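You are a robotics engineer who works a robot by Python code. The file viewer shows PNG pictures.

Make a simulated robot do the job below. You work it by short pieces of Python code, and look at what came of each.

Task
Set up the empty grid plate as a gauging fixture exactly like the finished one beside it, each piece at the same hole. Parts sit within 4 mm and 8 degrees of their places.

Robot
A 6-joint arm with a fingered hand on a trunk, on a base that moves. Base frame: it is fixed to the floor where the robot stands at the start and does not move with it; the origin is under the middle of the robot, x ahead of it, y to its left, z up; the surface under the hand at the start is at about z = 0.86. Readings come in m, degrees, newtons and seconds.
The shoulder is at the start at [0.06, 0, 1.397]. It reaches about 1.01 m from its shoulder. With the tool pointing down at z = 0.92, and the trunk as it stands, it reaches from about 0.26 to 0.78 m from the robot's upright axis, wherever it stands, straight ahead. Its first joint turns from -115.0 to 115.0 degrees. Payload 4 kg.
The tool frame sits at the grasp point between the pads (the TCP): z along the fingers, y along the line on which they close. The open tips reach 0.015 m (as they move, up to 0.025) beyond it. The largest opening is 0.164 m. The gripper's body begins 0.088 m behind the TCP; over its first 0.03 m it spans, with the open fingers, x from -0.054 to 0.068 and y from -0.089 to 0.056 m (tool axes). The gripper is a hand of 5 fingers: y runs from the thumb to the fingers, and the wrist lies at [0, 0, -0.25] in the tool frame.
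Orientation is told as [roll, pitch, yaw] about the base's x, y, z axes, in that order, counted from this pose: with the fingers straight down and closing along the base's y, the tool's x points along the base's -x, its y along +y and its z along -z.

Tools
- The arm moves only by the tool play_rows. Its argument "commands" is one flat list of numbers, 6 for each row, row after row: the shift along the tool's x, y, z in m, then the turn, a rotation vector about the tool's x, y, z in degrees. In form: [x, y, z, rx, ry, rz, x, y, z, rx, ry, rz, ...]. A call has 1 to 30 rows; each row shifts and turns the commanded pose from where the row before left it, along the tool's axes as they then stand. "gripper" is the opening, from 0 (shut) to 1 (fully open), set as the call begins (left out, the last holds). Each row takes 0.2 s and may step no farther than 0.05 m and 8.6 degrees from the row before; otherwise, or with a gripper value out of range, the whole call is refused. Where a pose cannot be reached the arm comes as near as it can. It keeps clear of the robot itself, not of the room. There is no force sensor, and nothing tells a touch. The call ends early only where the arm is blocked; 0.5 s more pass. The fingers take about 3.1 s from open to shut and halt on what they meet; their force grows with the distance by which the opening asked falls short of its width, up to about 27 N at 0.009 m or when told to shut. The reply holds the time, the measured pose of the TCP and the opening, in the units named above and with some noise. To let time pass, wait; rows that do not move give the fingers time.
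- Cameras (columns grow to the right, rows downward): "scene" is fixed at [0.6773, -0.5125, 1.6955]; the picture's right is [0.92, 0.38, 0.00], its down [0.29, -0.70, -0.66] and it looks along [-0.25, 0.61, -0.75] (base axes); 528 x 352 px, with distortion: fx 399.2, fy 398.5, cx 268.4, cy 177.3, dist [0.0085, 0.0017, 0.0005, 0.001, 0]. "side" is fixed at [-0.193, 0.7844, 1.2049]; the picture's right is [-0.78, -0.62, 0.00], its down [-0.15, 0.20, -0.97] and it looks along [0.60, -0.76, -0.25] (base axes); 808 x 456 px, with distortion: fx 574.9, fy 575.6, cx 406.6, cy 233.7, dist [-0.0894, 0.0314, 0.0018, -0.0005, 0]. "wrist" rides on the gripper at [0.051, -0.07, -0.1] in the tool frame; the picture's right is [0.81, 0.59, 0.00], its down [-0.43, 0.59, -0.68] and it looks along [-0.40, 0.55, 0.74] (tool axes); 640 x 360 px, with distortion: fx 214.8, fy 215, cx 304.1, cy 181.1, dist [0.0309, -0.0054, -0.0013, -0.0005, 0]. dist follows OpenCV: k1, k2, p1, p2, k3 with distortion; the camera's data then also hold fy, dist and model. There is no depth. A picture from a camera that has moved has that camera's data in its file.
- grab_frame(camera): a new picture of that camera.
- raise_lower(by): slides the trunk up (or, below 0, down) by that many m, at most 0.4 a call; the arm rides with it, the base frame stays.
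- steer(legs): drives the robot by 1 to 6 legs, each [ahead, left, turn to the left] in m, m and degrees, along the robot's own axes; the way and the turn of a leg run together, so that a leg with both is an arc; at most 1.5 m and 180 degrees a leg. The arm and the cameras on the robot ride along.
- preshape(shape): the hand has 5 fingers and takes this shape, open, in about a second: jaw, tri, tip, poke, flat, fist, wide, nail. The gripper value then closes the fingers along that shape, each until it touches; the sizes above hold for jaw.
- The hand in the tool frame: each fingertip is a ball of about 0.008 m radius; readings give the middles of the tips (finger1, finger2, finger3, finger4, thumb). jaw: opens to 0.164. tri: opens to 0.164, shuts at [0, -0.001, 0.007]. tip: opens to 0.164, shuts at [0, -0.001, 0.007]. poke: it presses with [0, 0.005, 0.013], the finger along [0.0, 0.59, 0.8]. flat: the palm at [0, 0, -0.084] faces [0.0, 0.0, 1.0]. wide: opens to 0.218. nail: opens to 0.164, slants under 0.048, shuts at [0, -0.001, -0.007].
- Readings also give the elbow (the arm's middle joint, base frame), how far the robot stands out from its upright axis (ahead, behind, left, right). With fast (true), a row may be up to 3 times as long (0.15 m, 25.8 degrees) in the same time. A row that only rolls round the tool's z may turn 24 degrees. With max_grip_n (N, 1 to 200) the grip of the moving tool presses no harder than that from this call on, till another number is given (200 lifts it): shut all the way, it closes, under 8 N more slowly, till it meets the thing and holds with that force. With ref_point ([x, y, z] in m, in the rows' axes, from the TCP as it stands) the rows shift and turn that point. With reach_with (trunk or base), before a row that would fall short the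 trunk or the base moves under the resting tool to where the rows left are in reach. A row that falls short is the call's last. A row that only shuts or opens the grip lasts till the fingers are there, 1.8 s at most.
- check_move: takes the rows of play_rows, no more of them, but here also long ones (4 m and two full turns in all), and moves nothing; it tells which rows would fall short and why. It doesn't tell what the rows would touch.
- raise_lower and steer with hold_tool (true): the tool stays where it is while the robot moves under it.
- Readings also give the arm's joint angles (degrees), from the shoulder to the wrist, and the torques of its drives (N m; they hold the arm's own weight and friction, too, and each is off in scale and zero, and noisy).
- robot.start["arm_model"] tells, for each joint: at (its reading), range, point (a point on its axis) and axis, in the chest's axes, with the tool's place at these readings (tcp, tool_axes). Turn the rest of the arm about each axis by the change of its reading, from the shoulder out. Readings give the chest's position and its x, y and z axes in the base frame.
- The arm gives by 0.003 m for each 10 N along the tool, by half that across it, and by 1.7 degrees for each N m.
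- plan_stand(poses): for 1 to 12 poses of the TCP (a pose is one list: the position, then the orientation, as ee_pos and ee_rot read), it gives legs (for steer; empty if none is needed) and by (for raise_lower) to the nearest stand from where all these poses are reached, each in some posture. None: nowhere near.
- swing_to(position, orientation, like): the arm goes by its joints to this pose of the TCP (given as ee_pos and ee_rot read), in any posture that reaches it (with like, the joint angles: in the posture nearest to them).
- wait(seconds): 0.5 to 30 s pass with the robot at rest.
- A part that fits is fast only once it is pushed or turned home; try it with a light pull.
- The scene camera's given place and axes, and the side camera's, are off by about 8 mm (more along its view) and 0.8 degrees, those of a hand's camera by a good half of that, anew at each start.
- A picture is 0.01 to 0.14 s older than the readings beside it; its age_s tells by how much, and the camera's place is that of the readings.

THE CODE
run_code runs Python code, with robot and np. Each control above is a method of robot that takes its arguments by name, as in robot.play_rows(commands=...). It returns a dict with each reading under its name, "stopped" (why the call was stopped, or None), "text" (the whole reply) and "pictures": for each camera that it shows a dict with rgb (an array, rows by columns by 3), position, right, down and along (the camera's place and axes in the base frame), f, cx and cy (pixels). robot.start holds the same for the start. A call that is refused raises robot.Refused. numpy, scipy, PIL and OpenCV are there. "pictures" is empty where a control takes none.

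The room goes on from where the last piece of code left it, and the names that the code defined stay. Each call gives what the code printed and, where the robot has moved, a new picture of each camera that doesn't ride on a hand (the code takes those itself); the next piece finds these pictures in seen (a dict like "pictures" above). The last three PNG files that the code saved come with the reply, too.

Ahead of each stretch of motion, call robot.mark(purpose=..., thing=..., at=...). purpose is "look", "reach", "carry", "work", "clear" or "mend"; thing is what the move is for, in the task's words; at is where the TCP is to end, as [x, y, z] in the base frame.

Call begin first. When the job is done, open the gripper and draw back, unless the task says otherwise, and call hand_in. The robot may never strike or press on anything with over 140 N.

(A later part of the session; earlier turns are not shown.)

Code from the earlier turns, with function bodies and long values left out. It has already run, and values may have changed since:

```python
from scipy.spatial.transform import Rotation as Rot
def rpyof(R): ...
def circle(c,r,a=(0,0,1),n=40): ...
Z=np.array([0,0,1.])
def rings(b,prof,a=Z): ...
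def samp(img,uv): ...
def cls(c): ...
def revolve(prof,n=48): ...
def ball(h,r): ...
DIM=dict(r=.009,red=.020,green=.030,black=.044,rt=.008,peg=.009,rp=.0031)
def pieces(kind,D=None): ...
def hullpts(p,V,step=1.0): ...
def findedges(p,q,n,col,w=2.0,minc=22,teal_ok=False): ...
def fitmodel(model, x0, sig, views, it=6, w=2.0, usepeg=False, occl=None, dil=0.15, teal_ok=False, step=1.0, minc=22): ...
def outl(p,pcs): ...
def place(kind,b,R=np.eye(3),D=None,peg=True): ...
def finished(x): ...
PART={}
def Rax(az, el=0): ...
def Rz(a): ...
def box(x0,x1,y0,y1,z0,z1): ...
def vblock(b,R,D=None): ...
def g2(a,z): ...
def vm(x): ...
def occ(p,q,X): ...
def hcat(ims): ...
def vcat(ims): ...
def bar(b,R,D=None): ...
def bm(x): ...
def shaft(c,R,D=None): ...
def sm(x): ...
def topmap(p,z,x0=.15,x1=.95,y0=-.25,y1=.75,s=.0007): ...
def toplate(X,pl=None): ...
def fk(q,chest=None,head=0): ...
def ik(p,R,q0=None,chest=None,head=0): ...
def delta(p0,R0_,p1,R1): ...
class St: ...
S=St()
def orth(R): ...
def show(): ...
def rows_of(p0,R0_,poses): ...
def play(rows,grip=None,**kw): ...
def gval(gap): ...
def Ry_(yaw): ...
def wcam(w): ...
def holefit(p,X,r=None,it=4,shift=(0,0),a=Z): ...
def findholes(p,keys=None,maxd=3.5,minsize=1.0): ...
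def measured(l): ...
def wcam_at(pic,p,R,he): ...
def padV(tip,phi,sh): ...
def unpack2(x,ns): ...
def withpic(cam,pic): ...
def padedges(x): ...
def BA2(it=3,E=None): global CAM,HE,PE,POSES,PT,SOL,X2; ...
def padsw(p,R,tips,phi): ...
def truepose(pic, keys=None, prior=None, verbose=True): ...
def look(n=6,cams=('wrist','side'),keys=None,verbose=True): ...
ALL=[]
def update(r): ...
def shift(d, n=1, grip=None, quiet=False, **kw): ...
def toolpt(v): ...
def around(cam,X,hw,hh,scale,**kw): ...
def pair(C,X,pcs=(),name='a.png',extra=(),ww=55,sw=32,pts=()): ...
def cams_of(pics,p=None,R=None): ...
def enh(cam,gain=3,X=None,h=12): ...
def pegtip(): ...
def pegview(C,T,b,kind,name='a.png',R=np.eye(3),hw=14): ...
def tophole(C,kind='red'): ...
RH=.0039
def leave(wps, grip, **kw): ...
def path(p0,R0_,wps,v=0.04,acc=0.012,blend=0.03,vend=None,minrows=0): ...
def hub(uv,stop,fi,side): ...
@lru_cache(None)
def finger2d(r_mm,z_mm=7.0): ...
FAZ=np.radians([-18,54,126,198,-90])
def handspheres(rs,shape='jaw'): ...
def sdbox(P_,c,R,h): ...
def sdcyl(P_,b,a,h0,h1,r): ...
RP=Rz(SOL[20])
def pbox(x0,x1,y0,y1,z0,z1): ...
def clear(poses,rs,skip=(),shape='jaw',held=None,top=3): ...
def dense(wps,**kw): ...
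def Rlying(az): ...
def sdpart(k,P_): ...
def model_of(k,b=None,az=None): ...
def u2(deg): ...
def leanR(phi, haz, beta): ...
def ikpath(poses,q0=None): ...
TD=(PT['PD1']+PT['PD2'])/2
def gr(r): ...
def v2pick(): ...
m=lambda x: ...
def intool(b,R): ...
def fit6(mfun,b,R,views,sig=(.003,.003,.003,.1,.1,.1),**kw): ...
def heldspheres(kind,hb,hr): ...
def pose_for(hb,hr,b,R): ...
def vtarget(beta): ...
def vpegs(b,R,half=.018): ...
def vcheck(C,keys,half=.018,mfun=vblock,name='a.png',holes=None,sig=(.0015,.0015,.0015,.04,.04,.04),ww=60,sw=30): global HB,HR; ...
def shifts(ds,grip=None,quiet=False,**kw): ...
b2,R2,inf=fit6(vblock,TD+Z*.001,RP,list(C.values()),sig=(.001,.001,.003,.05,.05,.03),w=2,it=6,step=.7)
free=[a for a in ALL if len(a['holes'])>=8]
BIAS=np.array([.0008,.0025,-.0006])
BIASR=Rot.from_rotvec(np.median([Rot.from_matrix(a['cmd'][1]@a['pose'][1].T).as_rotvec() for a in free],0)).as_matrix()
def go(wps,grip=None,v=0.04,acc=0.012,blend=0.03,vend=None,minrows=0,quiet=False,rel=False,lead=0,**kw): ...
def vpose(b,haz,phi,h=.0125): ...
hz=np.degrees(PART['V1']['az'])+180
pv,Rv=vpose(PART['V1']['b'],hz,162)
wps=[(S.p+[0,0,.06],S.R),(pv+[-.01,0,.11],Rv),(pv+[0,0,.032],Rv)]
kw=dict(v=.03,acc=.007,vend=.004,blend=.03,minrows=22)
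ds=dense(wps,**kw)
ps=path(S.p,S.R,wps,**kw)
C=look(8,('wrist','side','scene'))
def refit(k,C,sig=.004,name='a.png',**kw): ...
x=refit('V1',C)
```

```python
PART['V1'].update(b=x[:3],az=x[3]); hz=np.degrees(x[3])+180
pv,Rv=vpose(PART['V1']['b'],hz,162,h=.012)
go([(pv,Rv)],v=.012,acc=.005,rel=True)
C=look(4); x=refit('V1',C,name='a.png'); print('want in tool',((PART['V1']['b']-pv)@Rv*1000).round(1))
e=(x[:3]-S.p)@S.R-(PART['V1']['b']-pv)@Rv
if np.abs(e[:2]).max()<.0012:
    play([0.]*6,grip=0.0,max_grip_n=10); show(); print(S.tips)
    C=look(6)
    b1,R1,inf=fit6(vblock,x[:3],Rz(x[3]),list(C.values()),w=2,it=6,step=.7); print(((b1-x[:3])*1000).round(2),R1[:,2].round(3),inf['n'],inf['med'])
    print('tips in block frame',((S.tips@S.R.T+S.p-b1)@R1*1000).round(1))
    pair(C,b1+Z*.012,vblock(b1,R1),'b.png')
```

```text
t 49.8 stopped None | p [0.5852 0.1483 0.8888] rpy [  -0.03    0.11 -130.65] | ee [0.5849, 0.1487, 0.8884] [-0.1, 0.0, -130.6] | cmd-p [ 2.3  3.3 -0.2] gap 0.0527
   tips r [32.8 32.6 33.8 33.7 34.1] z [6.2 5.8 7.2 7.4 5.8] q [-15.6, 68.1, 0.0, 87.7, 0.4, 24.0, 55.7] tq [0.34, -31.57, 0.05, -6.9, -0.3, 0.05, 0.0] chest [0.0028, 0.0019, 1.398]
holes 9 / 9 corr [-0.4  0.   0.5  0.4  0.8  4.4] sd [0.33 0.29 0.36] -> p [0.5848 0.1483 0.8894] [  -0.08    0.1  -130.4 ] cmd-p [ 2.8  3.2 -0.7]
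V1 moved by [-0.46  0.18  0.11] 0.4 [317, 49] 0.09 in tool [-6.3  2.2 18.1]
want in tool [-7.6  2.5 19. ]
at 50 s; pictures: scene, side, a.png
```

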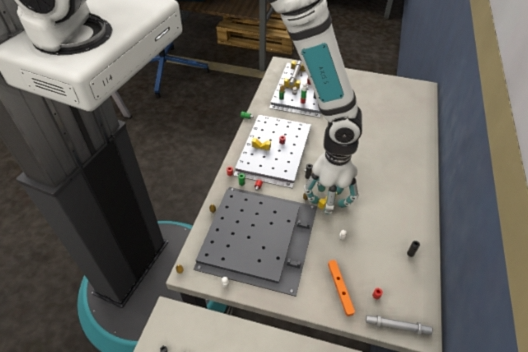

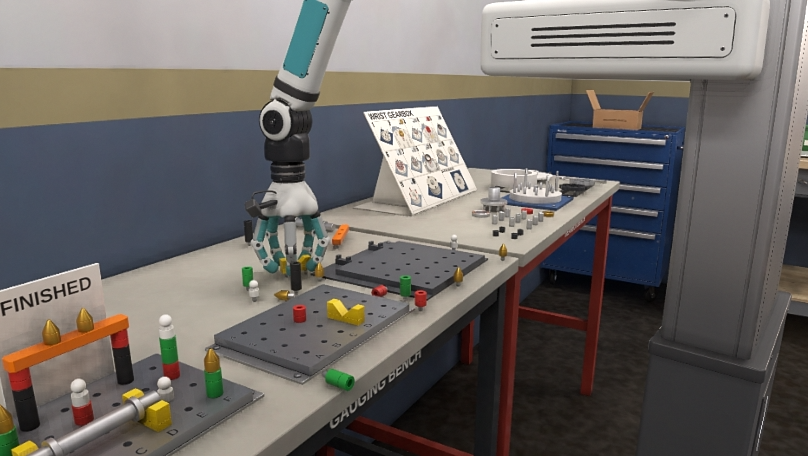

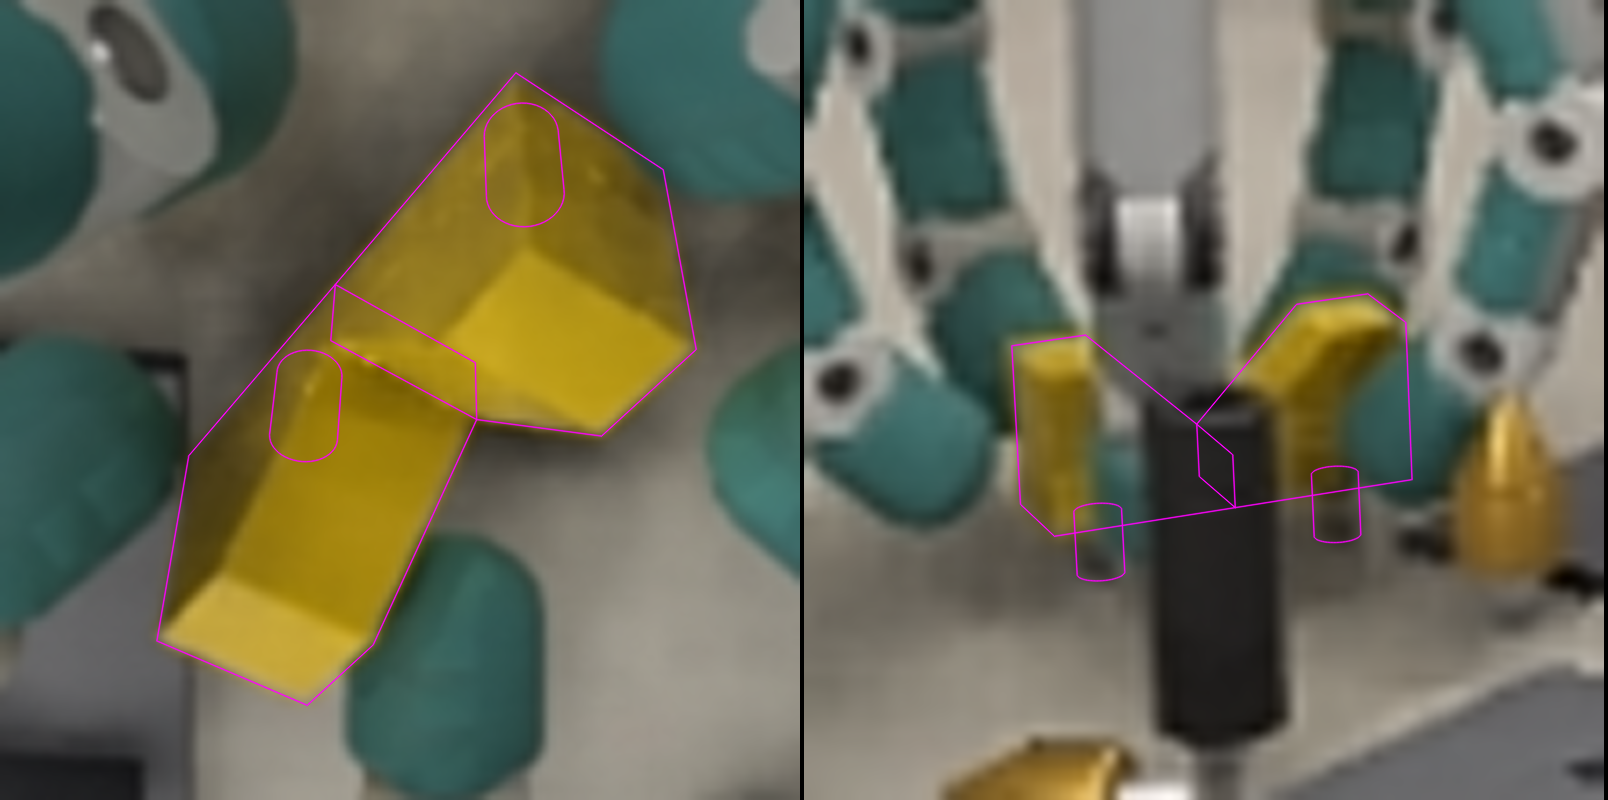

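```python
shifts([S.R@np.r_[e[:2]*.8,0]+[0,0,.0008]],grip=0.0,max_grip_n=10,quiet=True); play([0.]*12); show(); print(S.tips)
C=look(6)
b1,R1,inf=fit6(vblock,x[:3],Rz(x[3]),list(C.values()),w=2,it=6,step=.7); print(((b1-x[:3])*1000).round(2),R1[:,2].round(3),inf['n'],inf['med'])
print('tips in block frame',((S.tips@S.R.T+S.p-b1)@R1*1000).round(1))
pair(C,b1+Z*.012,vblock(b1,R1),'b.png')
```

```text
t 51.6 stopped None | p [0.5864 0.1495 0.8901] rpy [   0.01    0.18 -130.6 ] | ee [0.5864, 0.1503, 0.8891] [0.0, 0.1, -130.6] | cmd-p [ 1.7  3.  -0.6] gap 0.0197
   tips r [24.8 15.8 24.8 27.5 14.6] z [5.5 7.8 7.6 6.8 7.4] q [-15.7, 67.9, 0.0, 87.6, 0.5, 24.2, 55.8] tq [0.17, -31.13, -0.01, -5.98, -0.31, 0.25, 0.0] chest [0.0026, 0.002, 1.398]
[[ 0.0235 -0.0079  0.0055]
 [ 0.0089  0.0131  0.0078]
 [-0.0144  0.0202  0.0076]
 [-0.0258 -0.0094  0.0068]
 [ 0.     -0.0146  0.0074]]
holes 12 / 12 corr [-0.1  0.1  0.9  1.1  0.4  3.4] sd [0.19 0.22 0.27] -> p [0.5863 0.1495 0.891 ] [  -0.04    0.21 -130.41] cmd-p [ 1.8  2.9 -1.5]
[-0.36 -1.94 -0.12] [ 0.024 -0.008  1.   ] [123, 14] 0.09633592038941993
tips in block frame [[ 35.    1.5  14.5]
 [ 15.2 -14.7  12.5]
 [ -9.1 -15.1  12.5]
 [-11.9  16.5  12.5]
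 [ 14.3  14.3  12.1]]
at 52 s; pictures: scene, side, b.png
```

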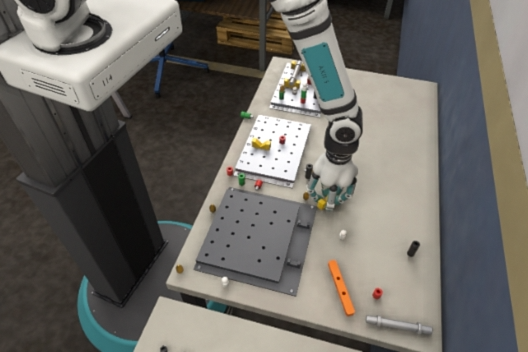

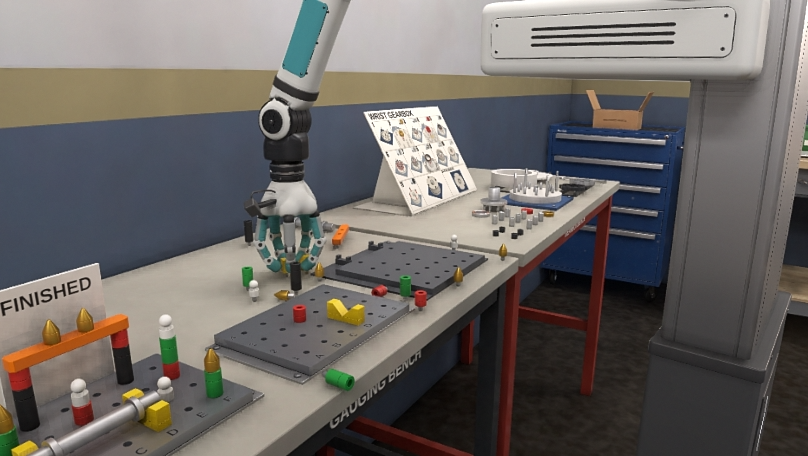

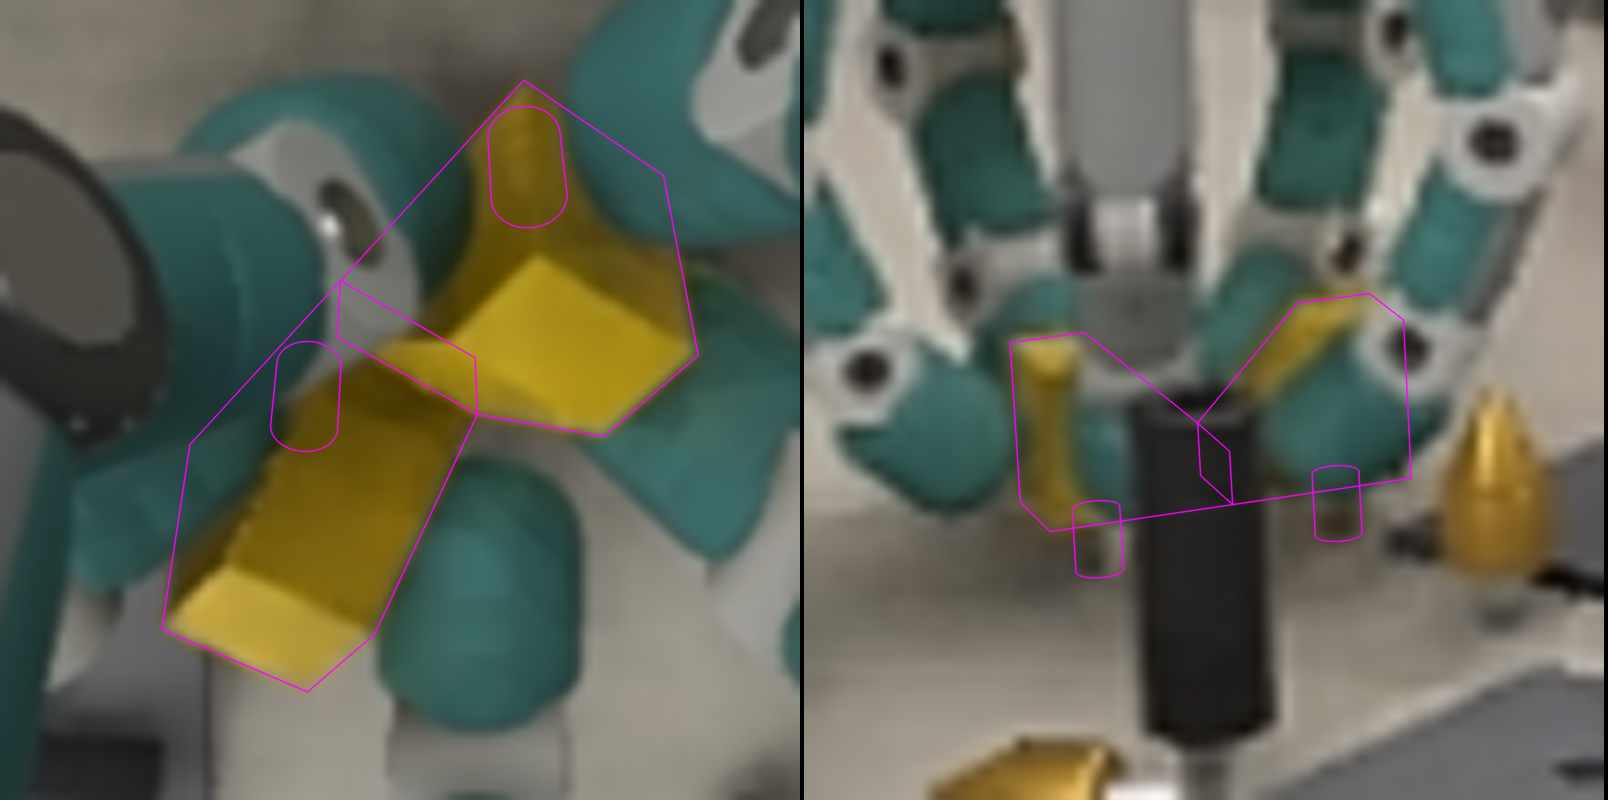

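```python
HB,HR=intool(b1,R1); TA=(PT['PA1']+PT['PA2'])/2
pp,Rp=pose_for(HB,HR,TA+Z*(.0095+.007),RP); Rp=Ry_(rpyof(Rp)[2]); pp=TA+Z*.0165-Rp@HB; print(pp,rpyof(Rp))
wps=[(np.r_[S.p[:2],.975],S.R),(np.r_[pp[:2],.965],Rp),(pp,Rp)]; kw=dict(v=.035,acc=.009,vend=.003,blend=.03)
cl=clear(dense(wps,**kw),[.025,.016,.025,.027,.015],skip=['V1'],held=heldspheres('v',HB,HR)); print(cl); assert cl[0][0]>2
print(clear([(pp-Z*.0165,Rp)],.042,skip=['V1']))
robot.mark(purpose='carry',thing='yellow V-block to A1-A2',at=[float(a) for a in pp-Z*.0165])
go(wps,**kw); print(S.tips)
C=look(8,('wrist','side','scene')); b2,R2,err=vcheck(C,['PA1','PA2'],sig=(.003,.003,.003,.1,.1,.1))
```

```text
[0.34222972 0.36283486 0.91324   ] [  0.           0.         172.07940032]
[(2.4, 'bench', 'held', 0), (6.7, 'traybase', 'held', 0), (6.8, 'plate', 'held', 71)]
[(3.3, 'plate', 'f1.2', 0), (12.6, 'R3', 'f2.2', 0), (16.0, 'flange', 'f1.2', 0)]
t 55.7 stopped None | p [0.3402 0.3627 0.9136] rpy [ -0.15  -0.18 172.13] | ee [0.3409, 0.3625, 0.9137] [-0.2, -0.1, 172.2] | cmd-p [ 2.9  2.6 -1. ] gap 0.0206
   tips r [19.9 13.9 18.6 18.6 14.1] z [4.6 5.8 4.8 4.  5.9] q [-52.0, 58.6, 0.0, 107.6, 1.2, 13.7, 148.6] tq [0.06, -28.38, 0.09, -4.3, -0.4, 0.01, 0.03] chest [0.0021, 0.0043, 1.3955]
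[[ 0.0191 -0.0056  0.0046]
 [ 0.0071  0.0119  0.0058]
 [-0.0093  0.0161  0.0048]
 [-0.0166 -0.0084  0.004 ]
 [-0.0005 -0.0141  0.0059]]
holes 20 / 20 corr [ 1.4 -0.1  0.3  0.4  1.5 -0.4] sd [0.05 0.07 0.15] -> p [0.3416 0.3626 0.9139] [ -0.16  -0.26 172.11] cmd-p [ 1.4  2.7 -1.2]
in-hand change [-1.51  0.36  0.21] [-0.9 -6.1 -0.2] [53, 86, 0] 0.07
up [-0.096 -0.014  0.995] pegs-holes (plate axes) [[-1.29, 0.27, 5.78], [-1.43, 0.08, 9.24]]
at 56 s; pictures: scene, side, a.png
```

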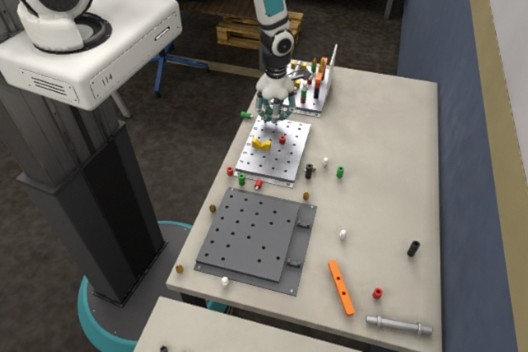

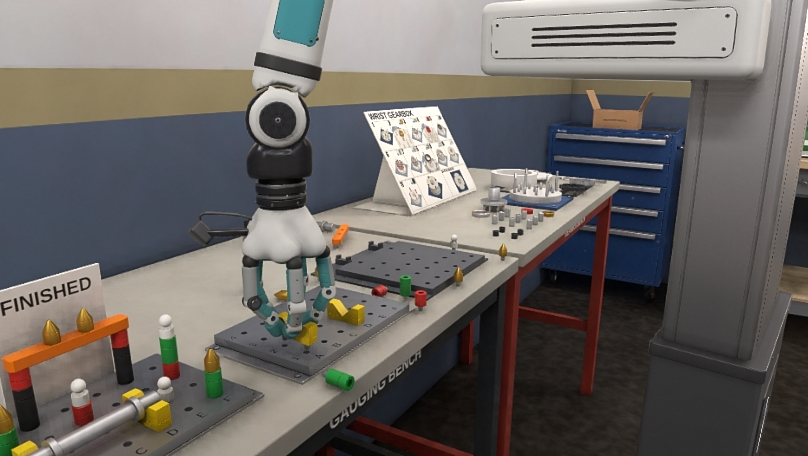

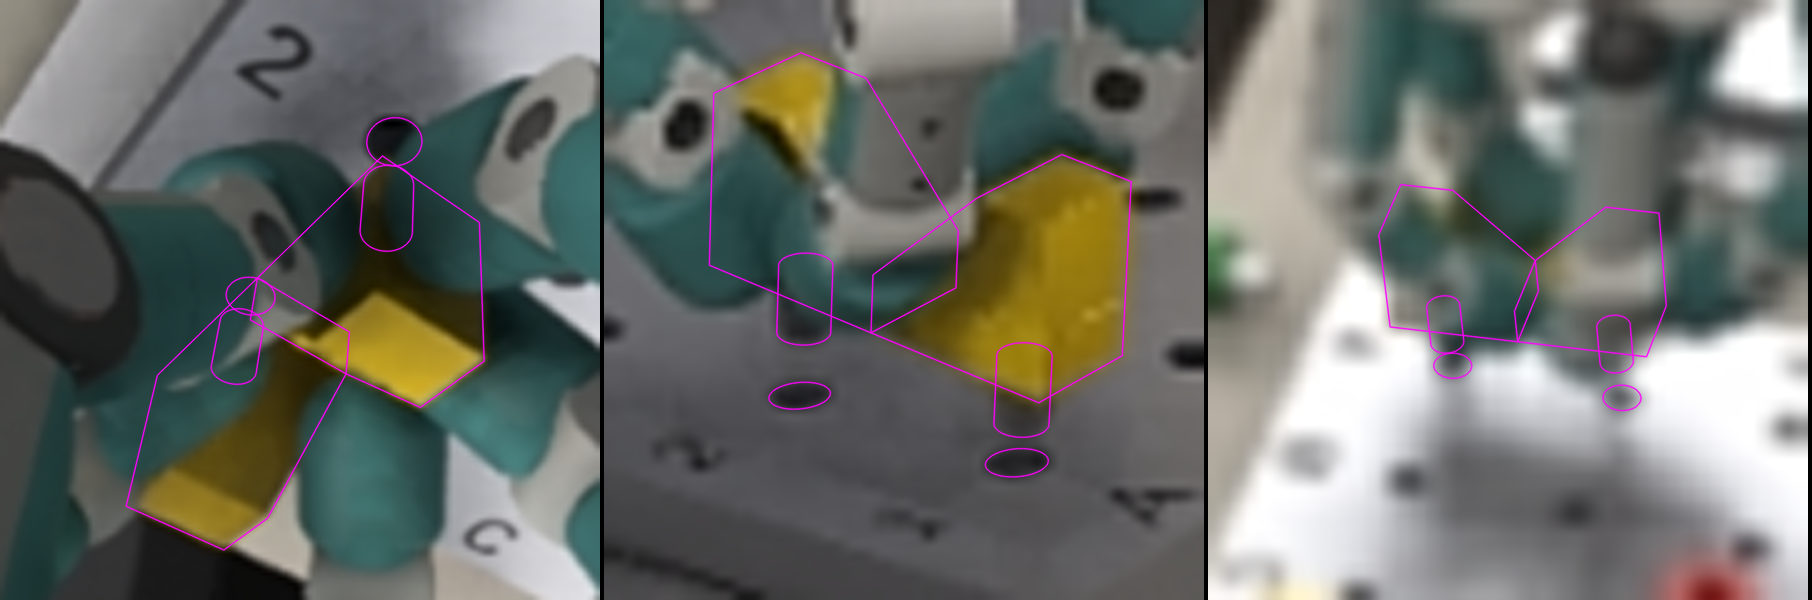

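```python
pp,Rp=pose_for(HB,HR,TA+Z*(.0095+.002),RP)
print(clear([(pp-Z*.0115,Rp)],[.02,.014,.0186,.0186,.014],skip=['V1']))
go([(pp,Rp)],v=.012,acc=.005,rel=True)
C=look(8,('wrist','side')); b2,R2,err=vcheck(C,['PA1','PA2'])
```

```text
[(0.1, 'plate', 'f1.2', 0), (12.9, 'flange', 'f1.2', 0), (15.9, 'bench', 'f1.2', 0)]
t 56.6 stopped None | p [0.3456 0.3634 0.907 ] rpy [  2.21  -5.07 172.06] | ee [0.3468, 0.3637, 0.9064] [2.2, -5.1, 172.1] | cmd-p [ 1.4  2.8 -1.1] gap 0.0199
   tips r [19.9 13.9 18.6 18.6 14.1] z [4.6 5.8 4.8 4.  5.9] q [-50.0, 61.1, 0.0, 102.5, 9.0, 21.0, 139.2] tq [-0.11, -28.62, 0.39, -4.27, -0.29, 0.23, 0.01] chest [0.0022, 0.0042, 1.3955]
holes 9 / 9 corr [ 1.2 -0.4 -0.1  2.9  0.2 -0.3] sd [0.06 0.09 0.2 ] -> p [0.3469 0.3629 0.9069] [  2.04  -5.1  172.06] cmd-p [ 0.2  3.2 -1. ]
in-hand change [ 0.22 -0.21 -0.18] [-0.8 -0.3  1.1] [50, 81] 0.06
up [-0.01   0.015  1.   ] pegs-holes (plate axes) [[1.56, -0.95, 1.69], [1.58, -0.39, 2.04]]
at 57 s; pictures: scene, side, a.png
```

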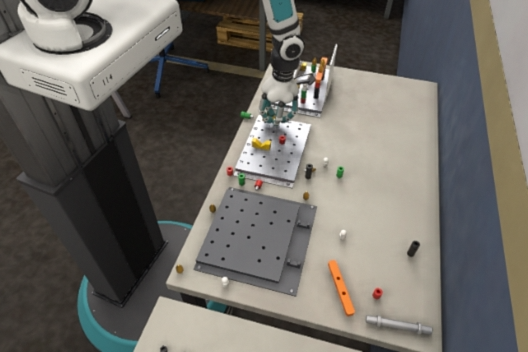

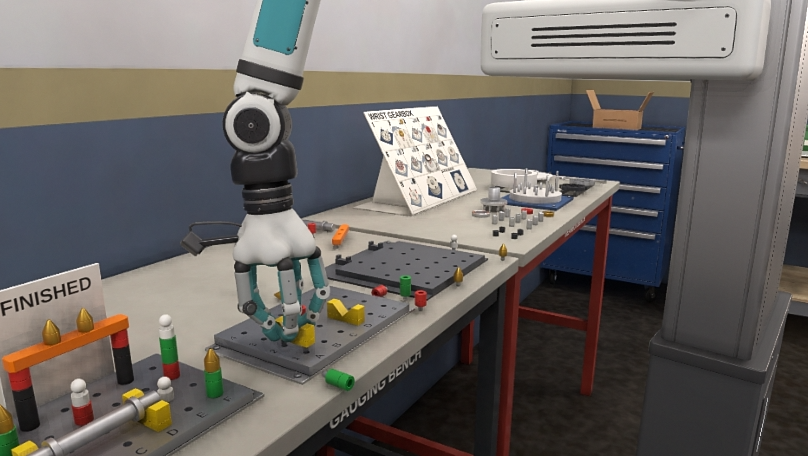

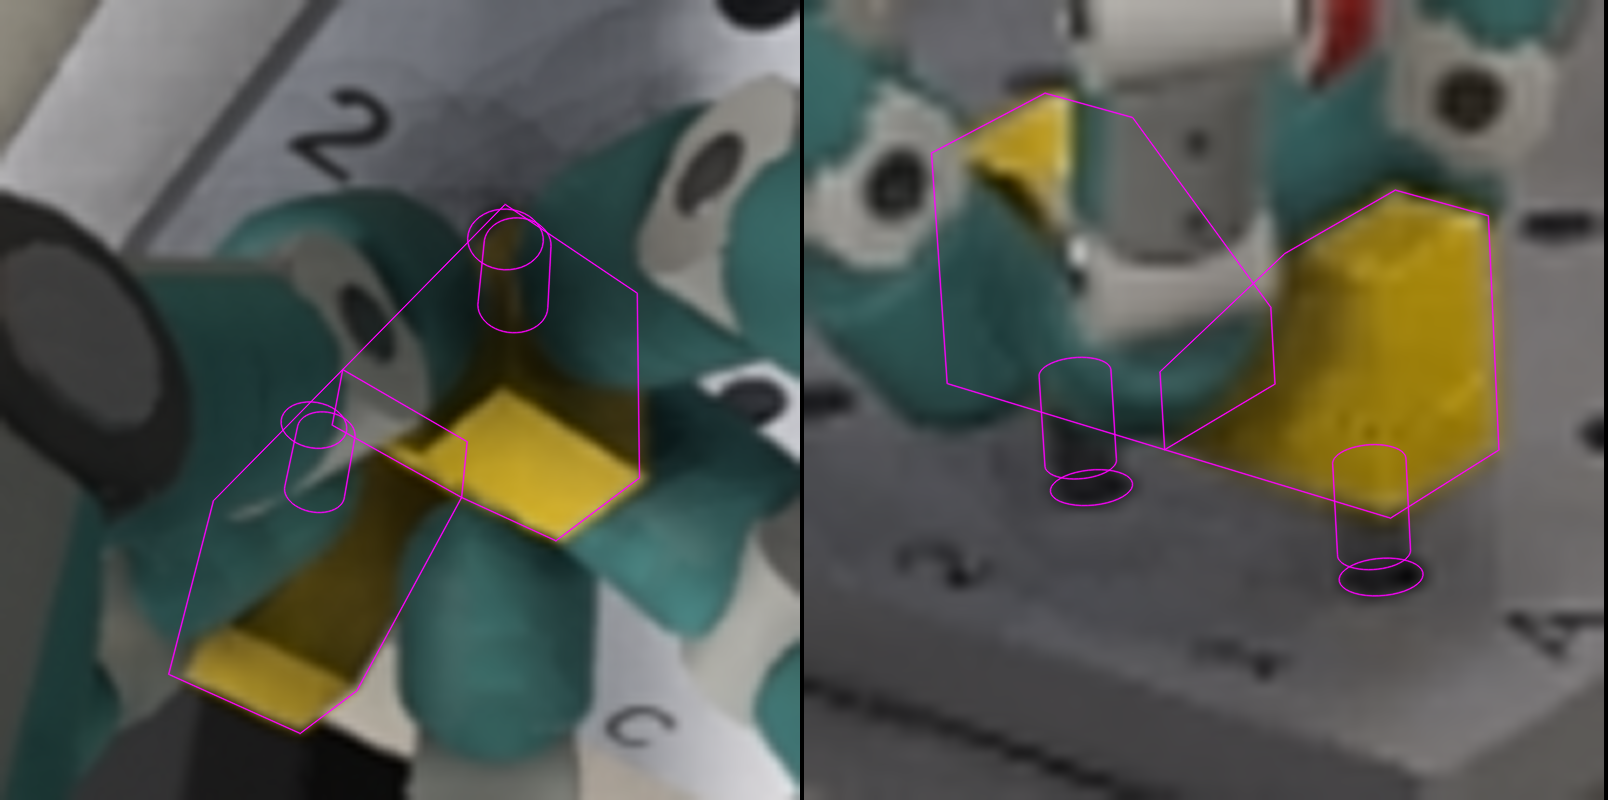

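```python
def handnow(shape='jaw'):
    P_=[]
    for i,t in enumerate(S.tips):
        r=np.linalg.norm(t[:2]); J=finger2d(round(r*1000,0),round(t[2]*1000,0)); o=t[:2]/r; o0=np.array([np.cos(FAZ[i]),np.sin(FAZ[i])])
        for s in range(3):
            for f in np.linspace(0,1,8):
                q=J[s]+(J[s+1]-J[s])*f; w=(q[1]+.09)/.097; oo=o0*(1-w)+o*w; P_.append(np.r_[(q[0]+(.0025 if s==2 else 0))*oo,q[1]])
    return np.array(P_)@S.R.T+S.p
def make_occl(rad=.0108):
    Hs=handnow()
    def occl(p,q,X):
        c=np.asarray(p['position']); d=X-c; Ln=np.linalg.norm(d,axis=1); d=d/Ln[:,None]
        t=(Hs-c)@d.T; dist=np.sqrt(np.maximum(((Hs-c)**2).sum(1)[:,None]-t**2,0))
        return ((dist<rad)&(t<Ln[None]+.002)&(t>0)).any(0)
    return occl
def vcheck(C,keys,half=.018,mfun=vblock,name='a.png',holes=None,sig=(.0015,.0015,.0015,.04,.04,.04),ww=60,sw=30):
    global HB,HR
    b2,R2,inf=fit6(mfun,toolpt(HB),S.R@HR,list(C.values()),sig=sig,w=1.8,it=6,step=.7,teal_ok=True,occl=make_occl())
    hb,hr=intool(b2,R2); print('in-hand change',((hb-HB)*1000).round(2),np.degrees(Rot.from_matrix(HR.T@hr).as_rotvec()).round(1),inf['n'],round(inf['med'],2),inf['dil'].round(2)); HB,HR=hb,hr
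    H=np.array([PT[k] for k in keys]) if holes is None else np.array(holes); pg_=vpegs(b2,R2,half)
    if np.linalg.norm(pg_[0]-H[0])>np.linalg.norm(pg_[1]-H[0]): pg_=pg_[::-1]
    print('up',(R2[:,2]@RP).round(3),'pegs-holes (plate axes)',((pg_-H)@RP*1000).round(2).tolist())
    pair(C,b2,mfun(b2,R2),name,ww=ww,sw=sw,extra=[circle(h,RH) for h in H]); return b2,R2,pg_-H
b2,R2,err=vcheck(C,['PA1','PA2'])
```

```text
in-hand change [-0.    0.04  0.02] [ 0.8  0.2 -1.1] [109, 91] 0.08 [-0.22 -0.15]
up [-0.007  0.     1.   ] pegs-holes (plate axes) [[1.51, -0.51, 1.73], [1.54, -0.63, 1.97]]
at 57 s; pictures: a.png
```

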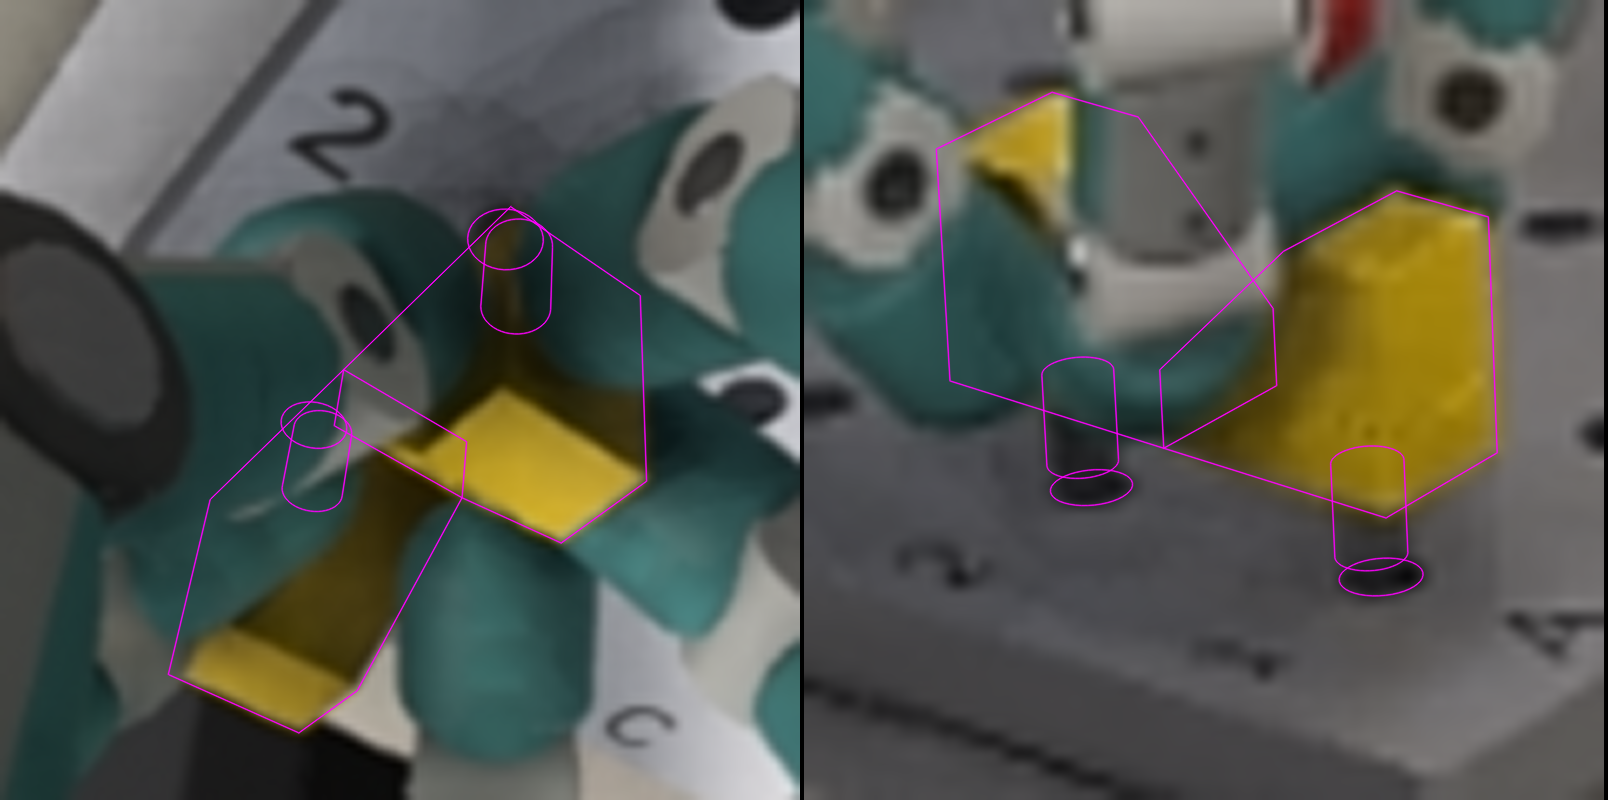

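```python
robot.mark(purpose='work',thing='seat the V-block in A1-A2',at=[float(a) for a in S.p-[0,0,.010]])
e=err.mean(0)
shifts([[-e[0],-e[1],0],[0,0,-.002],[0,0,-.004],[0,0,-.004]])
C=look(6,('wrist','side')); b2,R2,err=vcheck(C,['PA1','PA2'])
```

```text
t 57.9 stopped None | p [0.3438 0.364  0.8962] rpy [  2.2   -5.1  172.09] | ee [0.3437, 0.3644, 0.8951] [2.2, -5.1, 172.1] | cmd-p [ 1.6  2.6 -0.3] gap 0.0204
   tips r [19.9 13.9 18.6 18.6 14.1] z [4.6 5.8 4.8 4.  5.9] q [-50.3, 62.6, 0.0, 101.6, 9.2, 20.5, 139.3] tq [-0.6, -29.2, 0.12, -4.65, -0.29, 0.2, 0.08] chest [0.0023, 0.0042, 1.3955]
holes 13 / 13 corr [ 1.1  0.5  0.6  1.1  0.3 -0.9] sd [0.04 0.11 0.18] -> p [0.3449 0.3644 0.8968] [  2.13  -5.13 172.05] cmd-p [ 0.6  2.1 -0.9]
in-hand change [0.24 0.55 0.13] [-0.8 -0.4  0.2] [105, 87] 0.07 [-0.39 -0.23]
up [-0.013  0.015  1.   ] pegs-holes (plate axes) [[-0.12, 0.4, -8.61], [-0.09, 0.44, -8.14]]
at 58 s; pictures: scene, side, a.png
```

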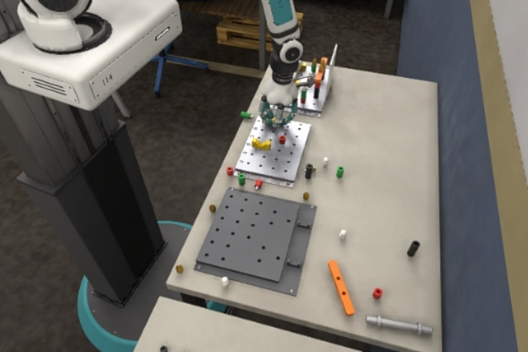

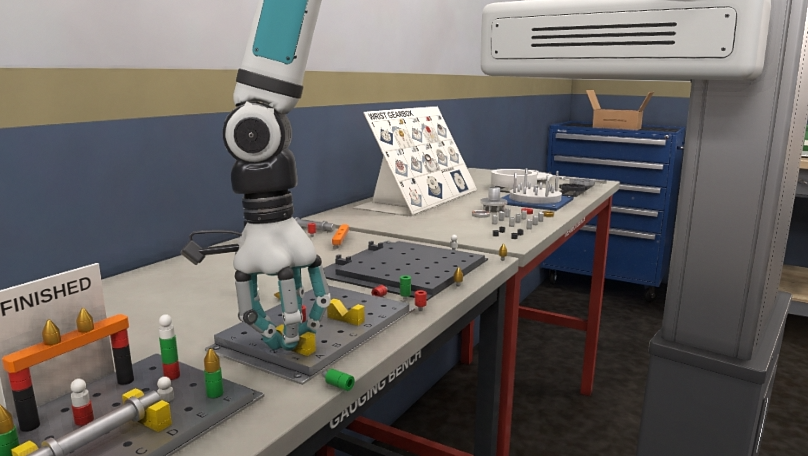

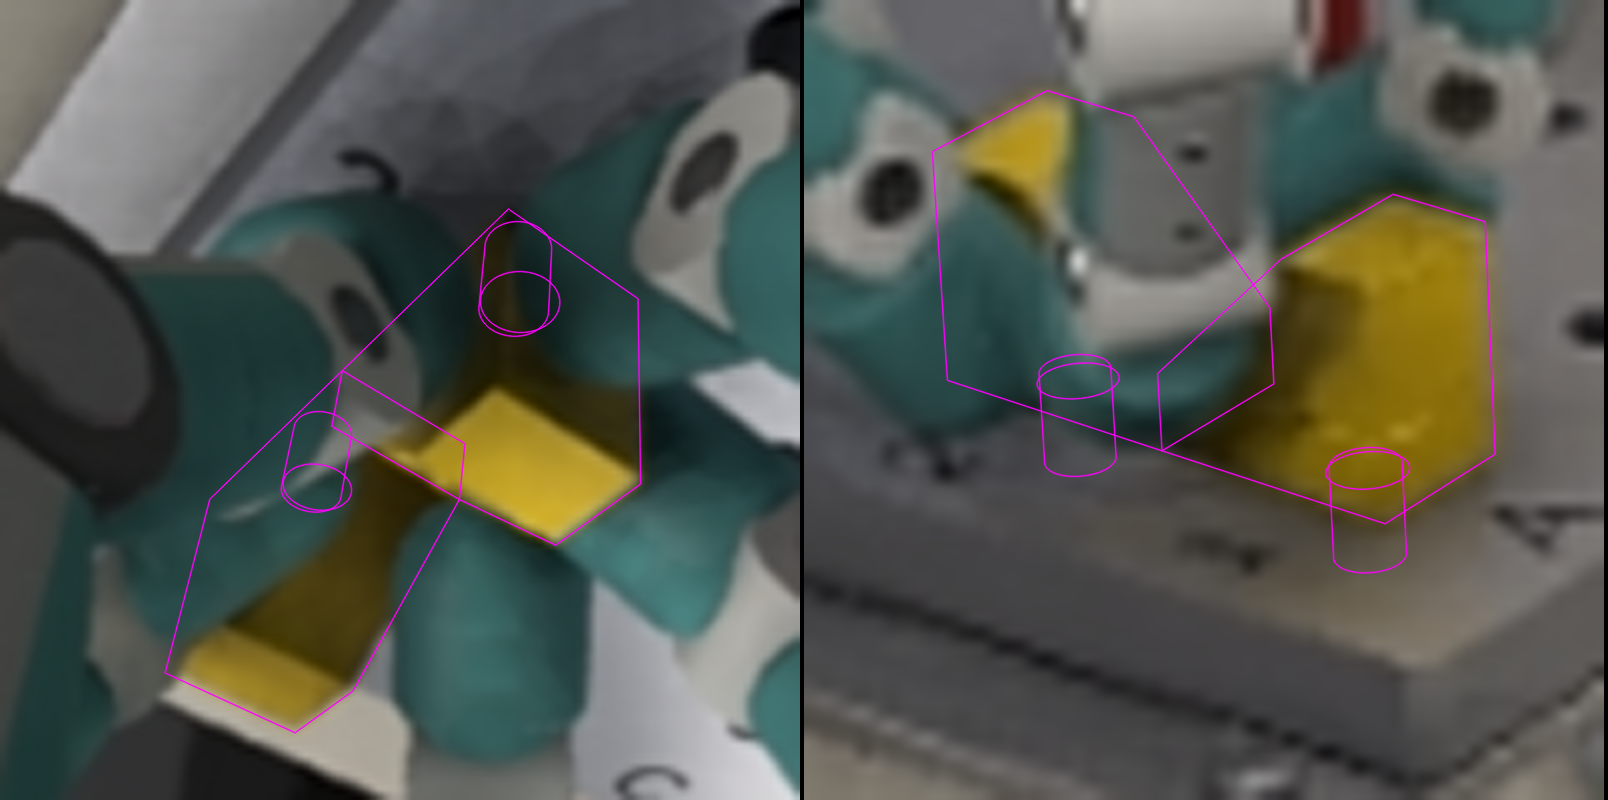

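```python
robot.mark(purpose='clear',thing='V-block at A1-A2',at=[float(a) for a in S.p+[0,0,.04]])
play([0.]*6,grip=gr(.040)); show(); print(np.degrees(np.arctan2(S.tips[:,1],S.tips[:,0])).round(1))
C=look(6)
b2,R2,inf=fit6(vblock,TA,RP,list(C.values()),sig=(.001,.001,.003,.05,.05,.03),w=2,it=6,step=.7,teal_ok=True,occl=make_occl())
print(((b2-TA)@RP*1000).round(2),(R2[:,2]@RP).round(3),inf['n'])
pair(C,TA+Z*.01,vblock(TA,RP),'a.png',ww=60,sw=36)
PART['V1'].update(b=TA.copy(),az=SOL[20],done=True)
def yawscan(b,hc,r,skip,lo=-36,step=6,extra=()):
    o=[]
    for y in np.arange(lo,lo+72,step):
        c=clear([(b+Z*(hc+.007),Ry_(y))],r,skip=list(skip)+['bench'],top=1)[0]; o.append((int(y),c[0],c[1]))
    return o
print('pick G1',yawscan(PART['G1']['b'],.022,.0215,['G1']))
print('place A3',yawscan(PT['PA3'],.022,.0205,['G1','plate']))
```

```text
t 59.8 stopped None | p [0.3425 0.3632 0.8962] rpy [  2.19  -5.11 172.05] | ee [0.3428, 0.3634, 0.8955] [2.2, -5.1, 172.1] | cmd-p [ 3.   3.3 -0.3] gap 0.066
   tips r [44.1 39.1 40.4 43.1 40. ] z [5.5 6.2 5.6 5.7 7.3] q [-50.2, 62.6, 0.0, 101.7, 9.3, 20.4, 139.1] tq [0.36, -28.55, -0.36, -4.64, -0.33, 0.18, 0.06] chest [0.0021, 0.0043, 1.3955]
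[ -16.1   55.   126.8 -162.   -90. ]
holes 6 / 6 corr [ 1.8  0.4  0.3 -0.8  1.9  0.1] sd [0.05 0.08 0.13] -> p [0.3443 0.3636 0.8966] [  2.26  -5.21 172.05] cmd-p [ 1.1  2.9 -0.6]
[-0.12  0.08 -0.01] [-0.009  0.003  1.   ] [281, 118]
pick G1 [(-36, 2.3, 'R1'), (-30, 3.0, 'R1'), (-24, 4.2, 'R1'), (-18, 5.9, 'R1'), (-12, 8.2, 'R1'), (-6, 9.9, 'tray'), (0, 9.6, 'tray'), (6, 8.1, 'R1'), (12, 5.9, 'R1'), (18, 4.1, 'R1'), (24, 2.9, 'R1'), (30, 2.3, 'R1')]
place A3 [(-36, -4.2, 'V1'), (-30, -6.2, 'V1'), (-24, -6.9, 'V1'), (-18, -7.3, 'V1'), (-12, -7.4, 'V1'), (-6, -7.4, 'V1'), (0, -7.2, 'V1'), (6, -6.7, 'V1'), (12, -5.7, 'V1'), (18, -3.4, 'V1'), (24, -0.9, 'V1'), (30, -1.7, 'V1')]
at 60 s; pictures: scene, side, a.png
```

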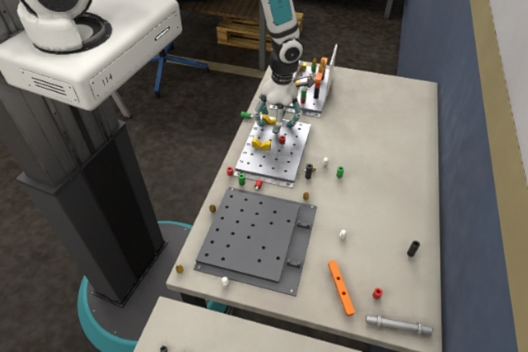

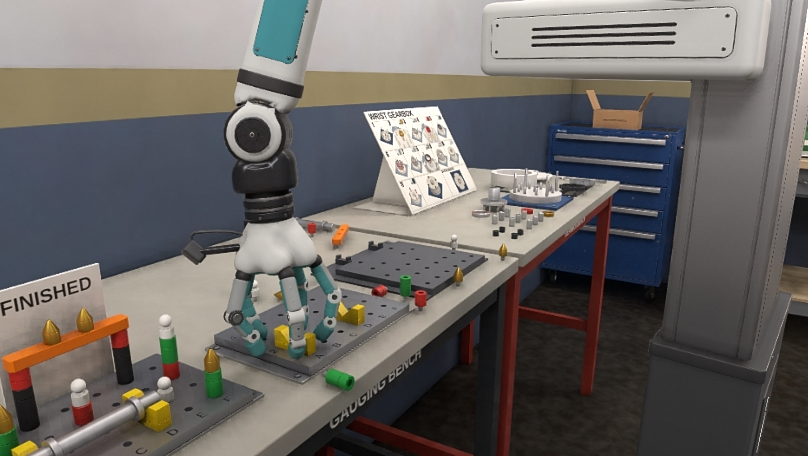

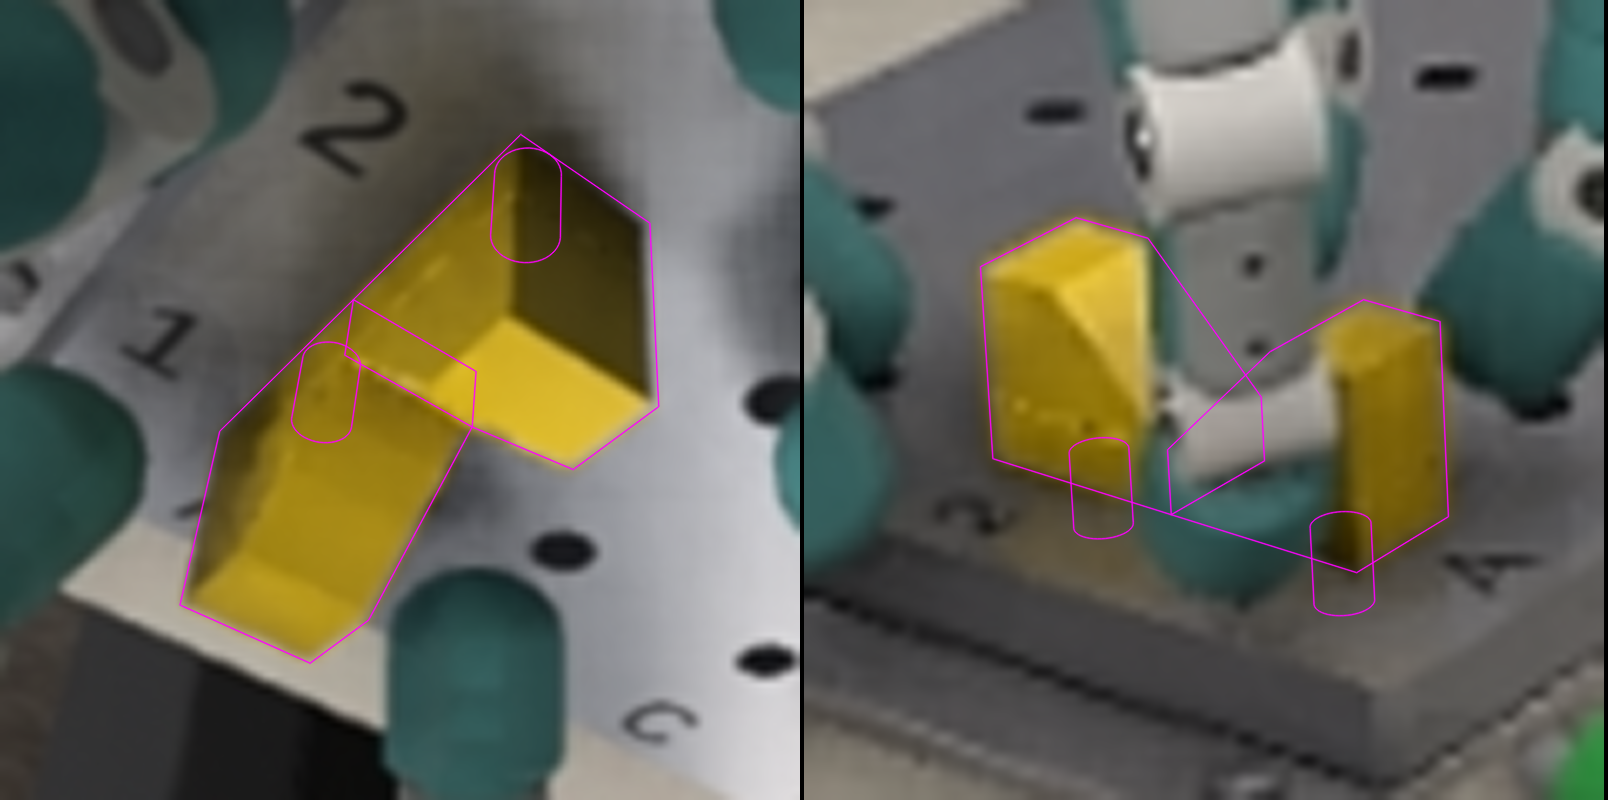

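```python
NAME={'red':'red standoff','green':'green standoff','black':'black standoff','gold':'brass cone tip','white':'white ball tip'}
def height(kind): return DIM.get(kind,{'gold':.0235,'white':.027}.get(kind))
def curyaw(): return rpyof(S.R)[2]
def refit(k,C,sig=.004,name='a.png',quiet=False):
    v=PART[k]; x0=np.r_[v['b'],v.get('az',0)]
    x,inf=fitmodel(lambda x:model_of(k,x[:3],x[3]),x0,[sig,sig,.0003,.05],list(C.values()),w=2,step=.7,it=6,teal_ok=True,occl=make_occl(),minc=18)
    print(k,'moved by',((x[:3]-v['b'])*1000).round(2),round(np.degrees(x[3]-x0[3]),1),inf['n'],inf['med'] and round(inf['med'],2),'sd',(inf['sd'][:2]*1000).round(2),'in tool',((x[:3]-S.p)@S.R*1000).round(1))
    if name: pair(C,x[:3]+Z*.012,model_of(k,x[:3],x[3]),name)
    return x,inf
def hover_pick(k,yaw,hc,dest,rpre=.0215,zt=.985,rnow=None,skip=(),pre=None,lift_acc=.011):
    v=PART[k]; pg=v['b']+Z*(hc+.007); ph=v['b']+Z*(height(v['kind'])+.017+.010); R=Ry_(yaw)
    wps=(pre or [(np.r_[S.p[:2],zt],S.R)])+[(np.r_[ph[:2],zt],R),(ph,R)]; kw=dict(v=.035,acc=lift_acc,vend=.003,blend=.03)
    ds=dense(wps,**kw); cl=clear(ds[6:],rnow or rpre,skip=skip); cg=clear([(pg,R)],rpre,skip=[k,'bench']); print('path',cl,'grasp',cg); assert cl[0][0]>2 and cg[0][0]>1
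    robot.mark(purpose='reach',thing=NAME[v['kind']]+' for '+dest,at=[float(a) for a in pg])
    go(wps,grip=gr(rpre),**kw)
    C=look(8,('wrist','side','scene')); x,inf=refit(k,C); return x,inf
def descend_pick(k,x,hc,name='b.png'):
    v=PART[k]; v['b']=np.r_[x[:2],v['b'][2]]; pg=v['b']+Z*(hc+.007)
    go([(pg,Ry_(curyaw()))],v=.012,acc=.005,rel=True)
    C=look(6); x,inf=refit(k,C,sig=.0015,name=name); return x,inf
x,inf=hover_pick('G1',-147,.024,'A3',rnow=.03,skip=['V1'],lift_acc=.012)
if np.linalg.norm(x[:2]-PART['G1']['b'][:2])<.002 and inf['n'][0]>30: x,inf=descend_pick('G1',x,.024)
```

```text
path [(20.4, 'G1', 'f2.2', 53), (26.2, 'R1', 'f5.2', 53), (28.9, 'modelbar', 'cam', 0)] grasp [(11.4, 'tray', 'f3.2', 0), (12.6, 'R1', 'f5.2', 0), (18.3, 'R2', 'f2.2', 0)]
t 63.4 stopped None | p [0.3521 0.1116 0.9254] rpy [   0.03    0.03 -147.04] | ee [0.3523, 0.1113, 0.9252] [-0.1, 0.0, -147.0] | cmd-p [1.3 2.6 1.5] gap 0.0265
   tips r [21.6 21.4 20.9 21.4 21.2] z [7.  7.3 8.3 7.1 6.4] q [-20.8, 52.2, 0.0, 132.1, -0.6, -4.4, 78.5] tq [0.5, -21.8, 0.31, -1.19, -0.3, 0.23, 0.07] chest [0.0028, 0.0022, 1.3964]
holes 8 / 8 corr [-0.2  0.6  0.7 -0.2 -0.4  0.6] sd [0.1  0.06 0.27] -> p [0.352  0.1122 0.9262] [   0.05    0.04 -147.01] cmd-p [1.5 2.  0.7]
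G1 moved by [-0.08 -0.36 -0.23] -0.0 [80, 69, 23] 0.11 sd [0.04 0.09] in tool [ 0.   1.  55.9]
t 64.5 stopped None | p [0.3532 0.1105 0.9023] rpy [  -0.01    0.03 -147.12] | ee [0.3535, 0.1103, 0.9019] [-0.1, 0.0, -147.1] | cmd-p [ 0.7  2.9 -0.1] gap 0.0265
   tips r [21.6 21.4 20.9 21.4 21.2] z [7.  7.3 8.3 7.1 6.4] q [-20.4, 56.6, 0.0, 129.5, -0.5, -6.2, 78.0] tq [0.58, -22.13, 0.06, -0.28, -0.4, 0.07, 0.02] chest [0.0031, 0.0022, 1.3964]
holes 9 / 9 corr [0.2 0.1 0.3 0.4 0.4 1.4] sd [0.07 0.05 0.19] -> p [0.3535 0.1106 0.9026] [  -0.04    0.02 -147.04] cmd-p [ 0.5  2.8 -0.4]
G1 moved by [-0.17 -0.11 -0.19] -0.0 [107, 24] 0.11 sd [0.03 0.19] in tool [-0.6 -1.1 32.3]
at 64 s; pictures: scene, side, a.png, b.png
```

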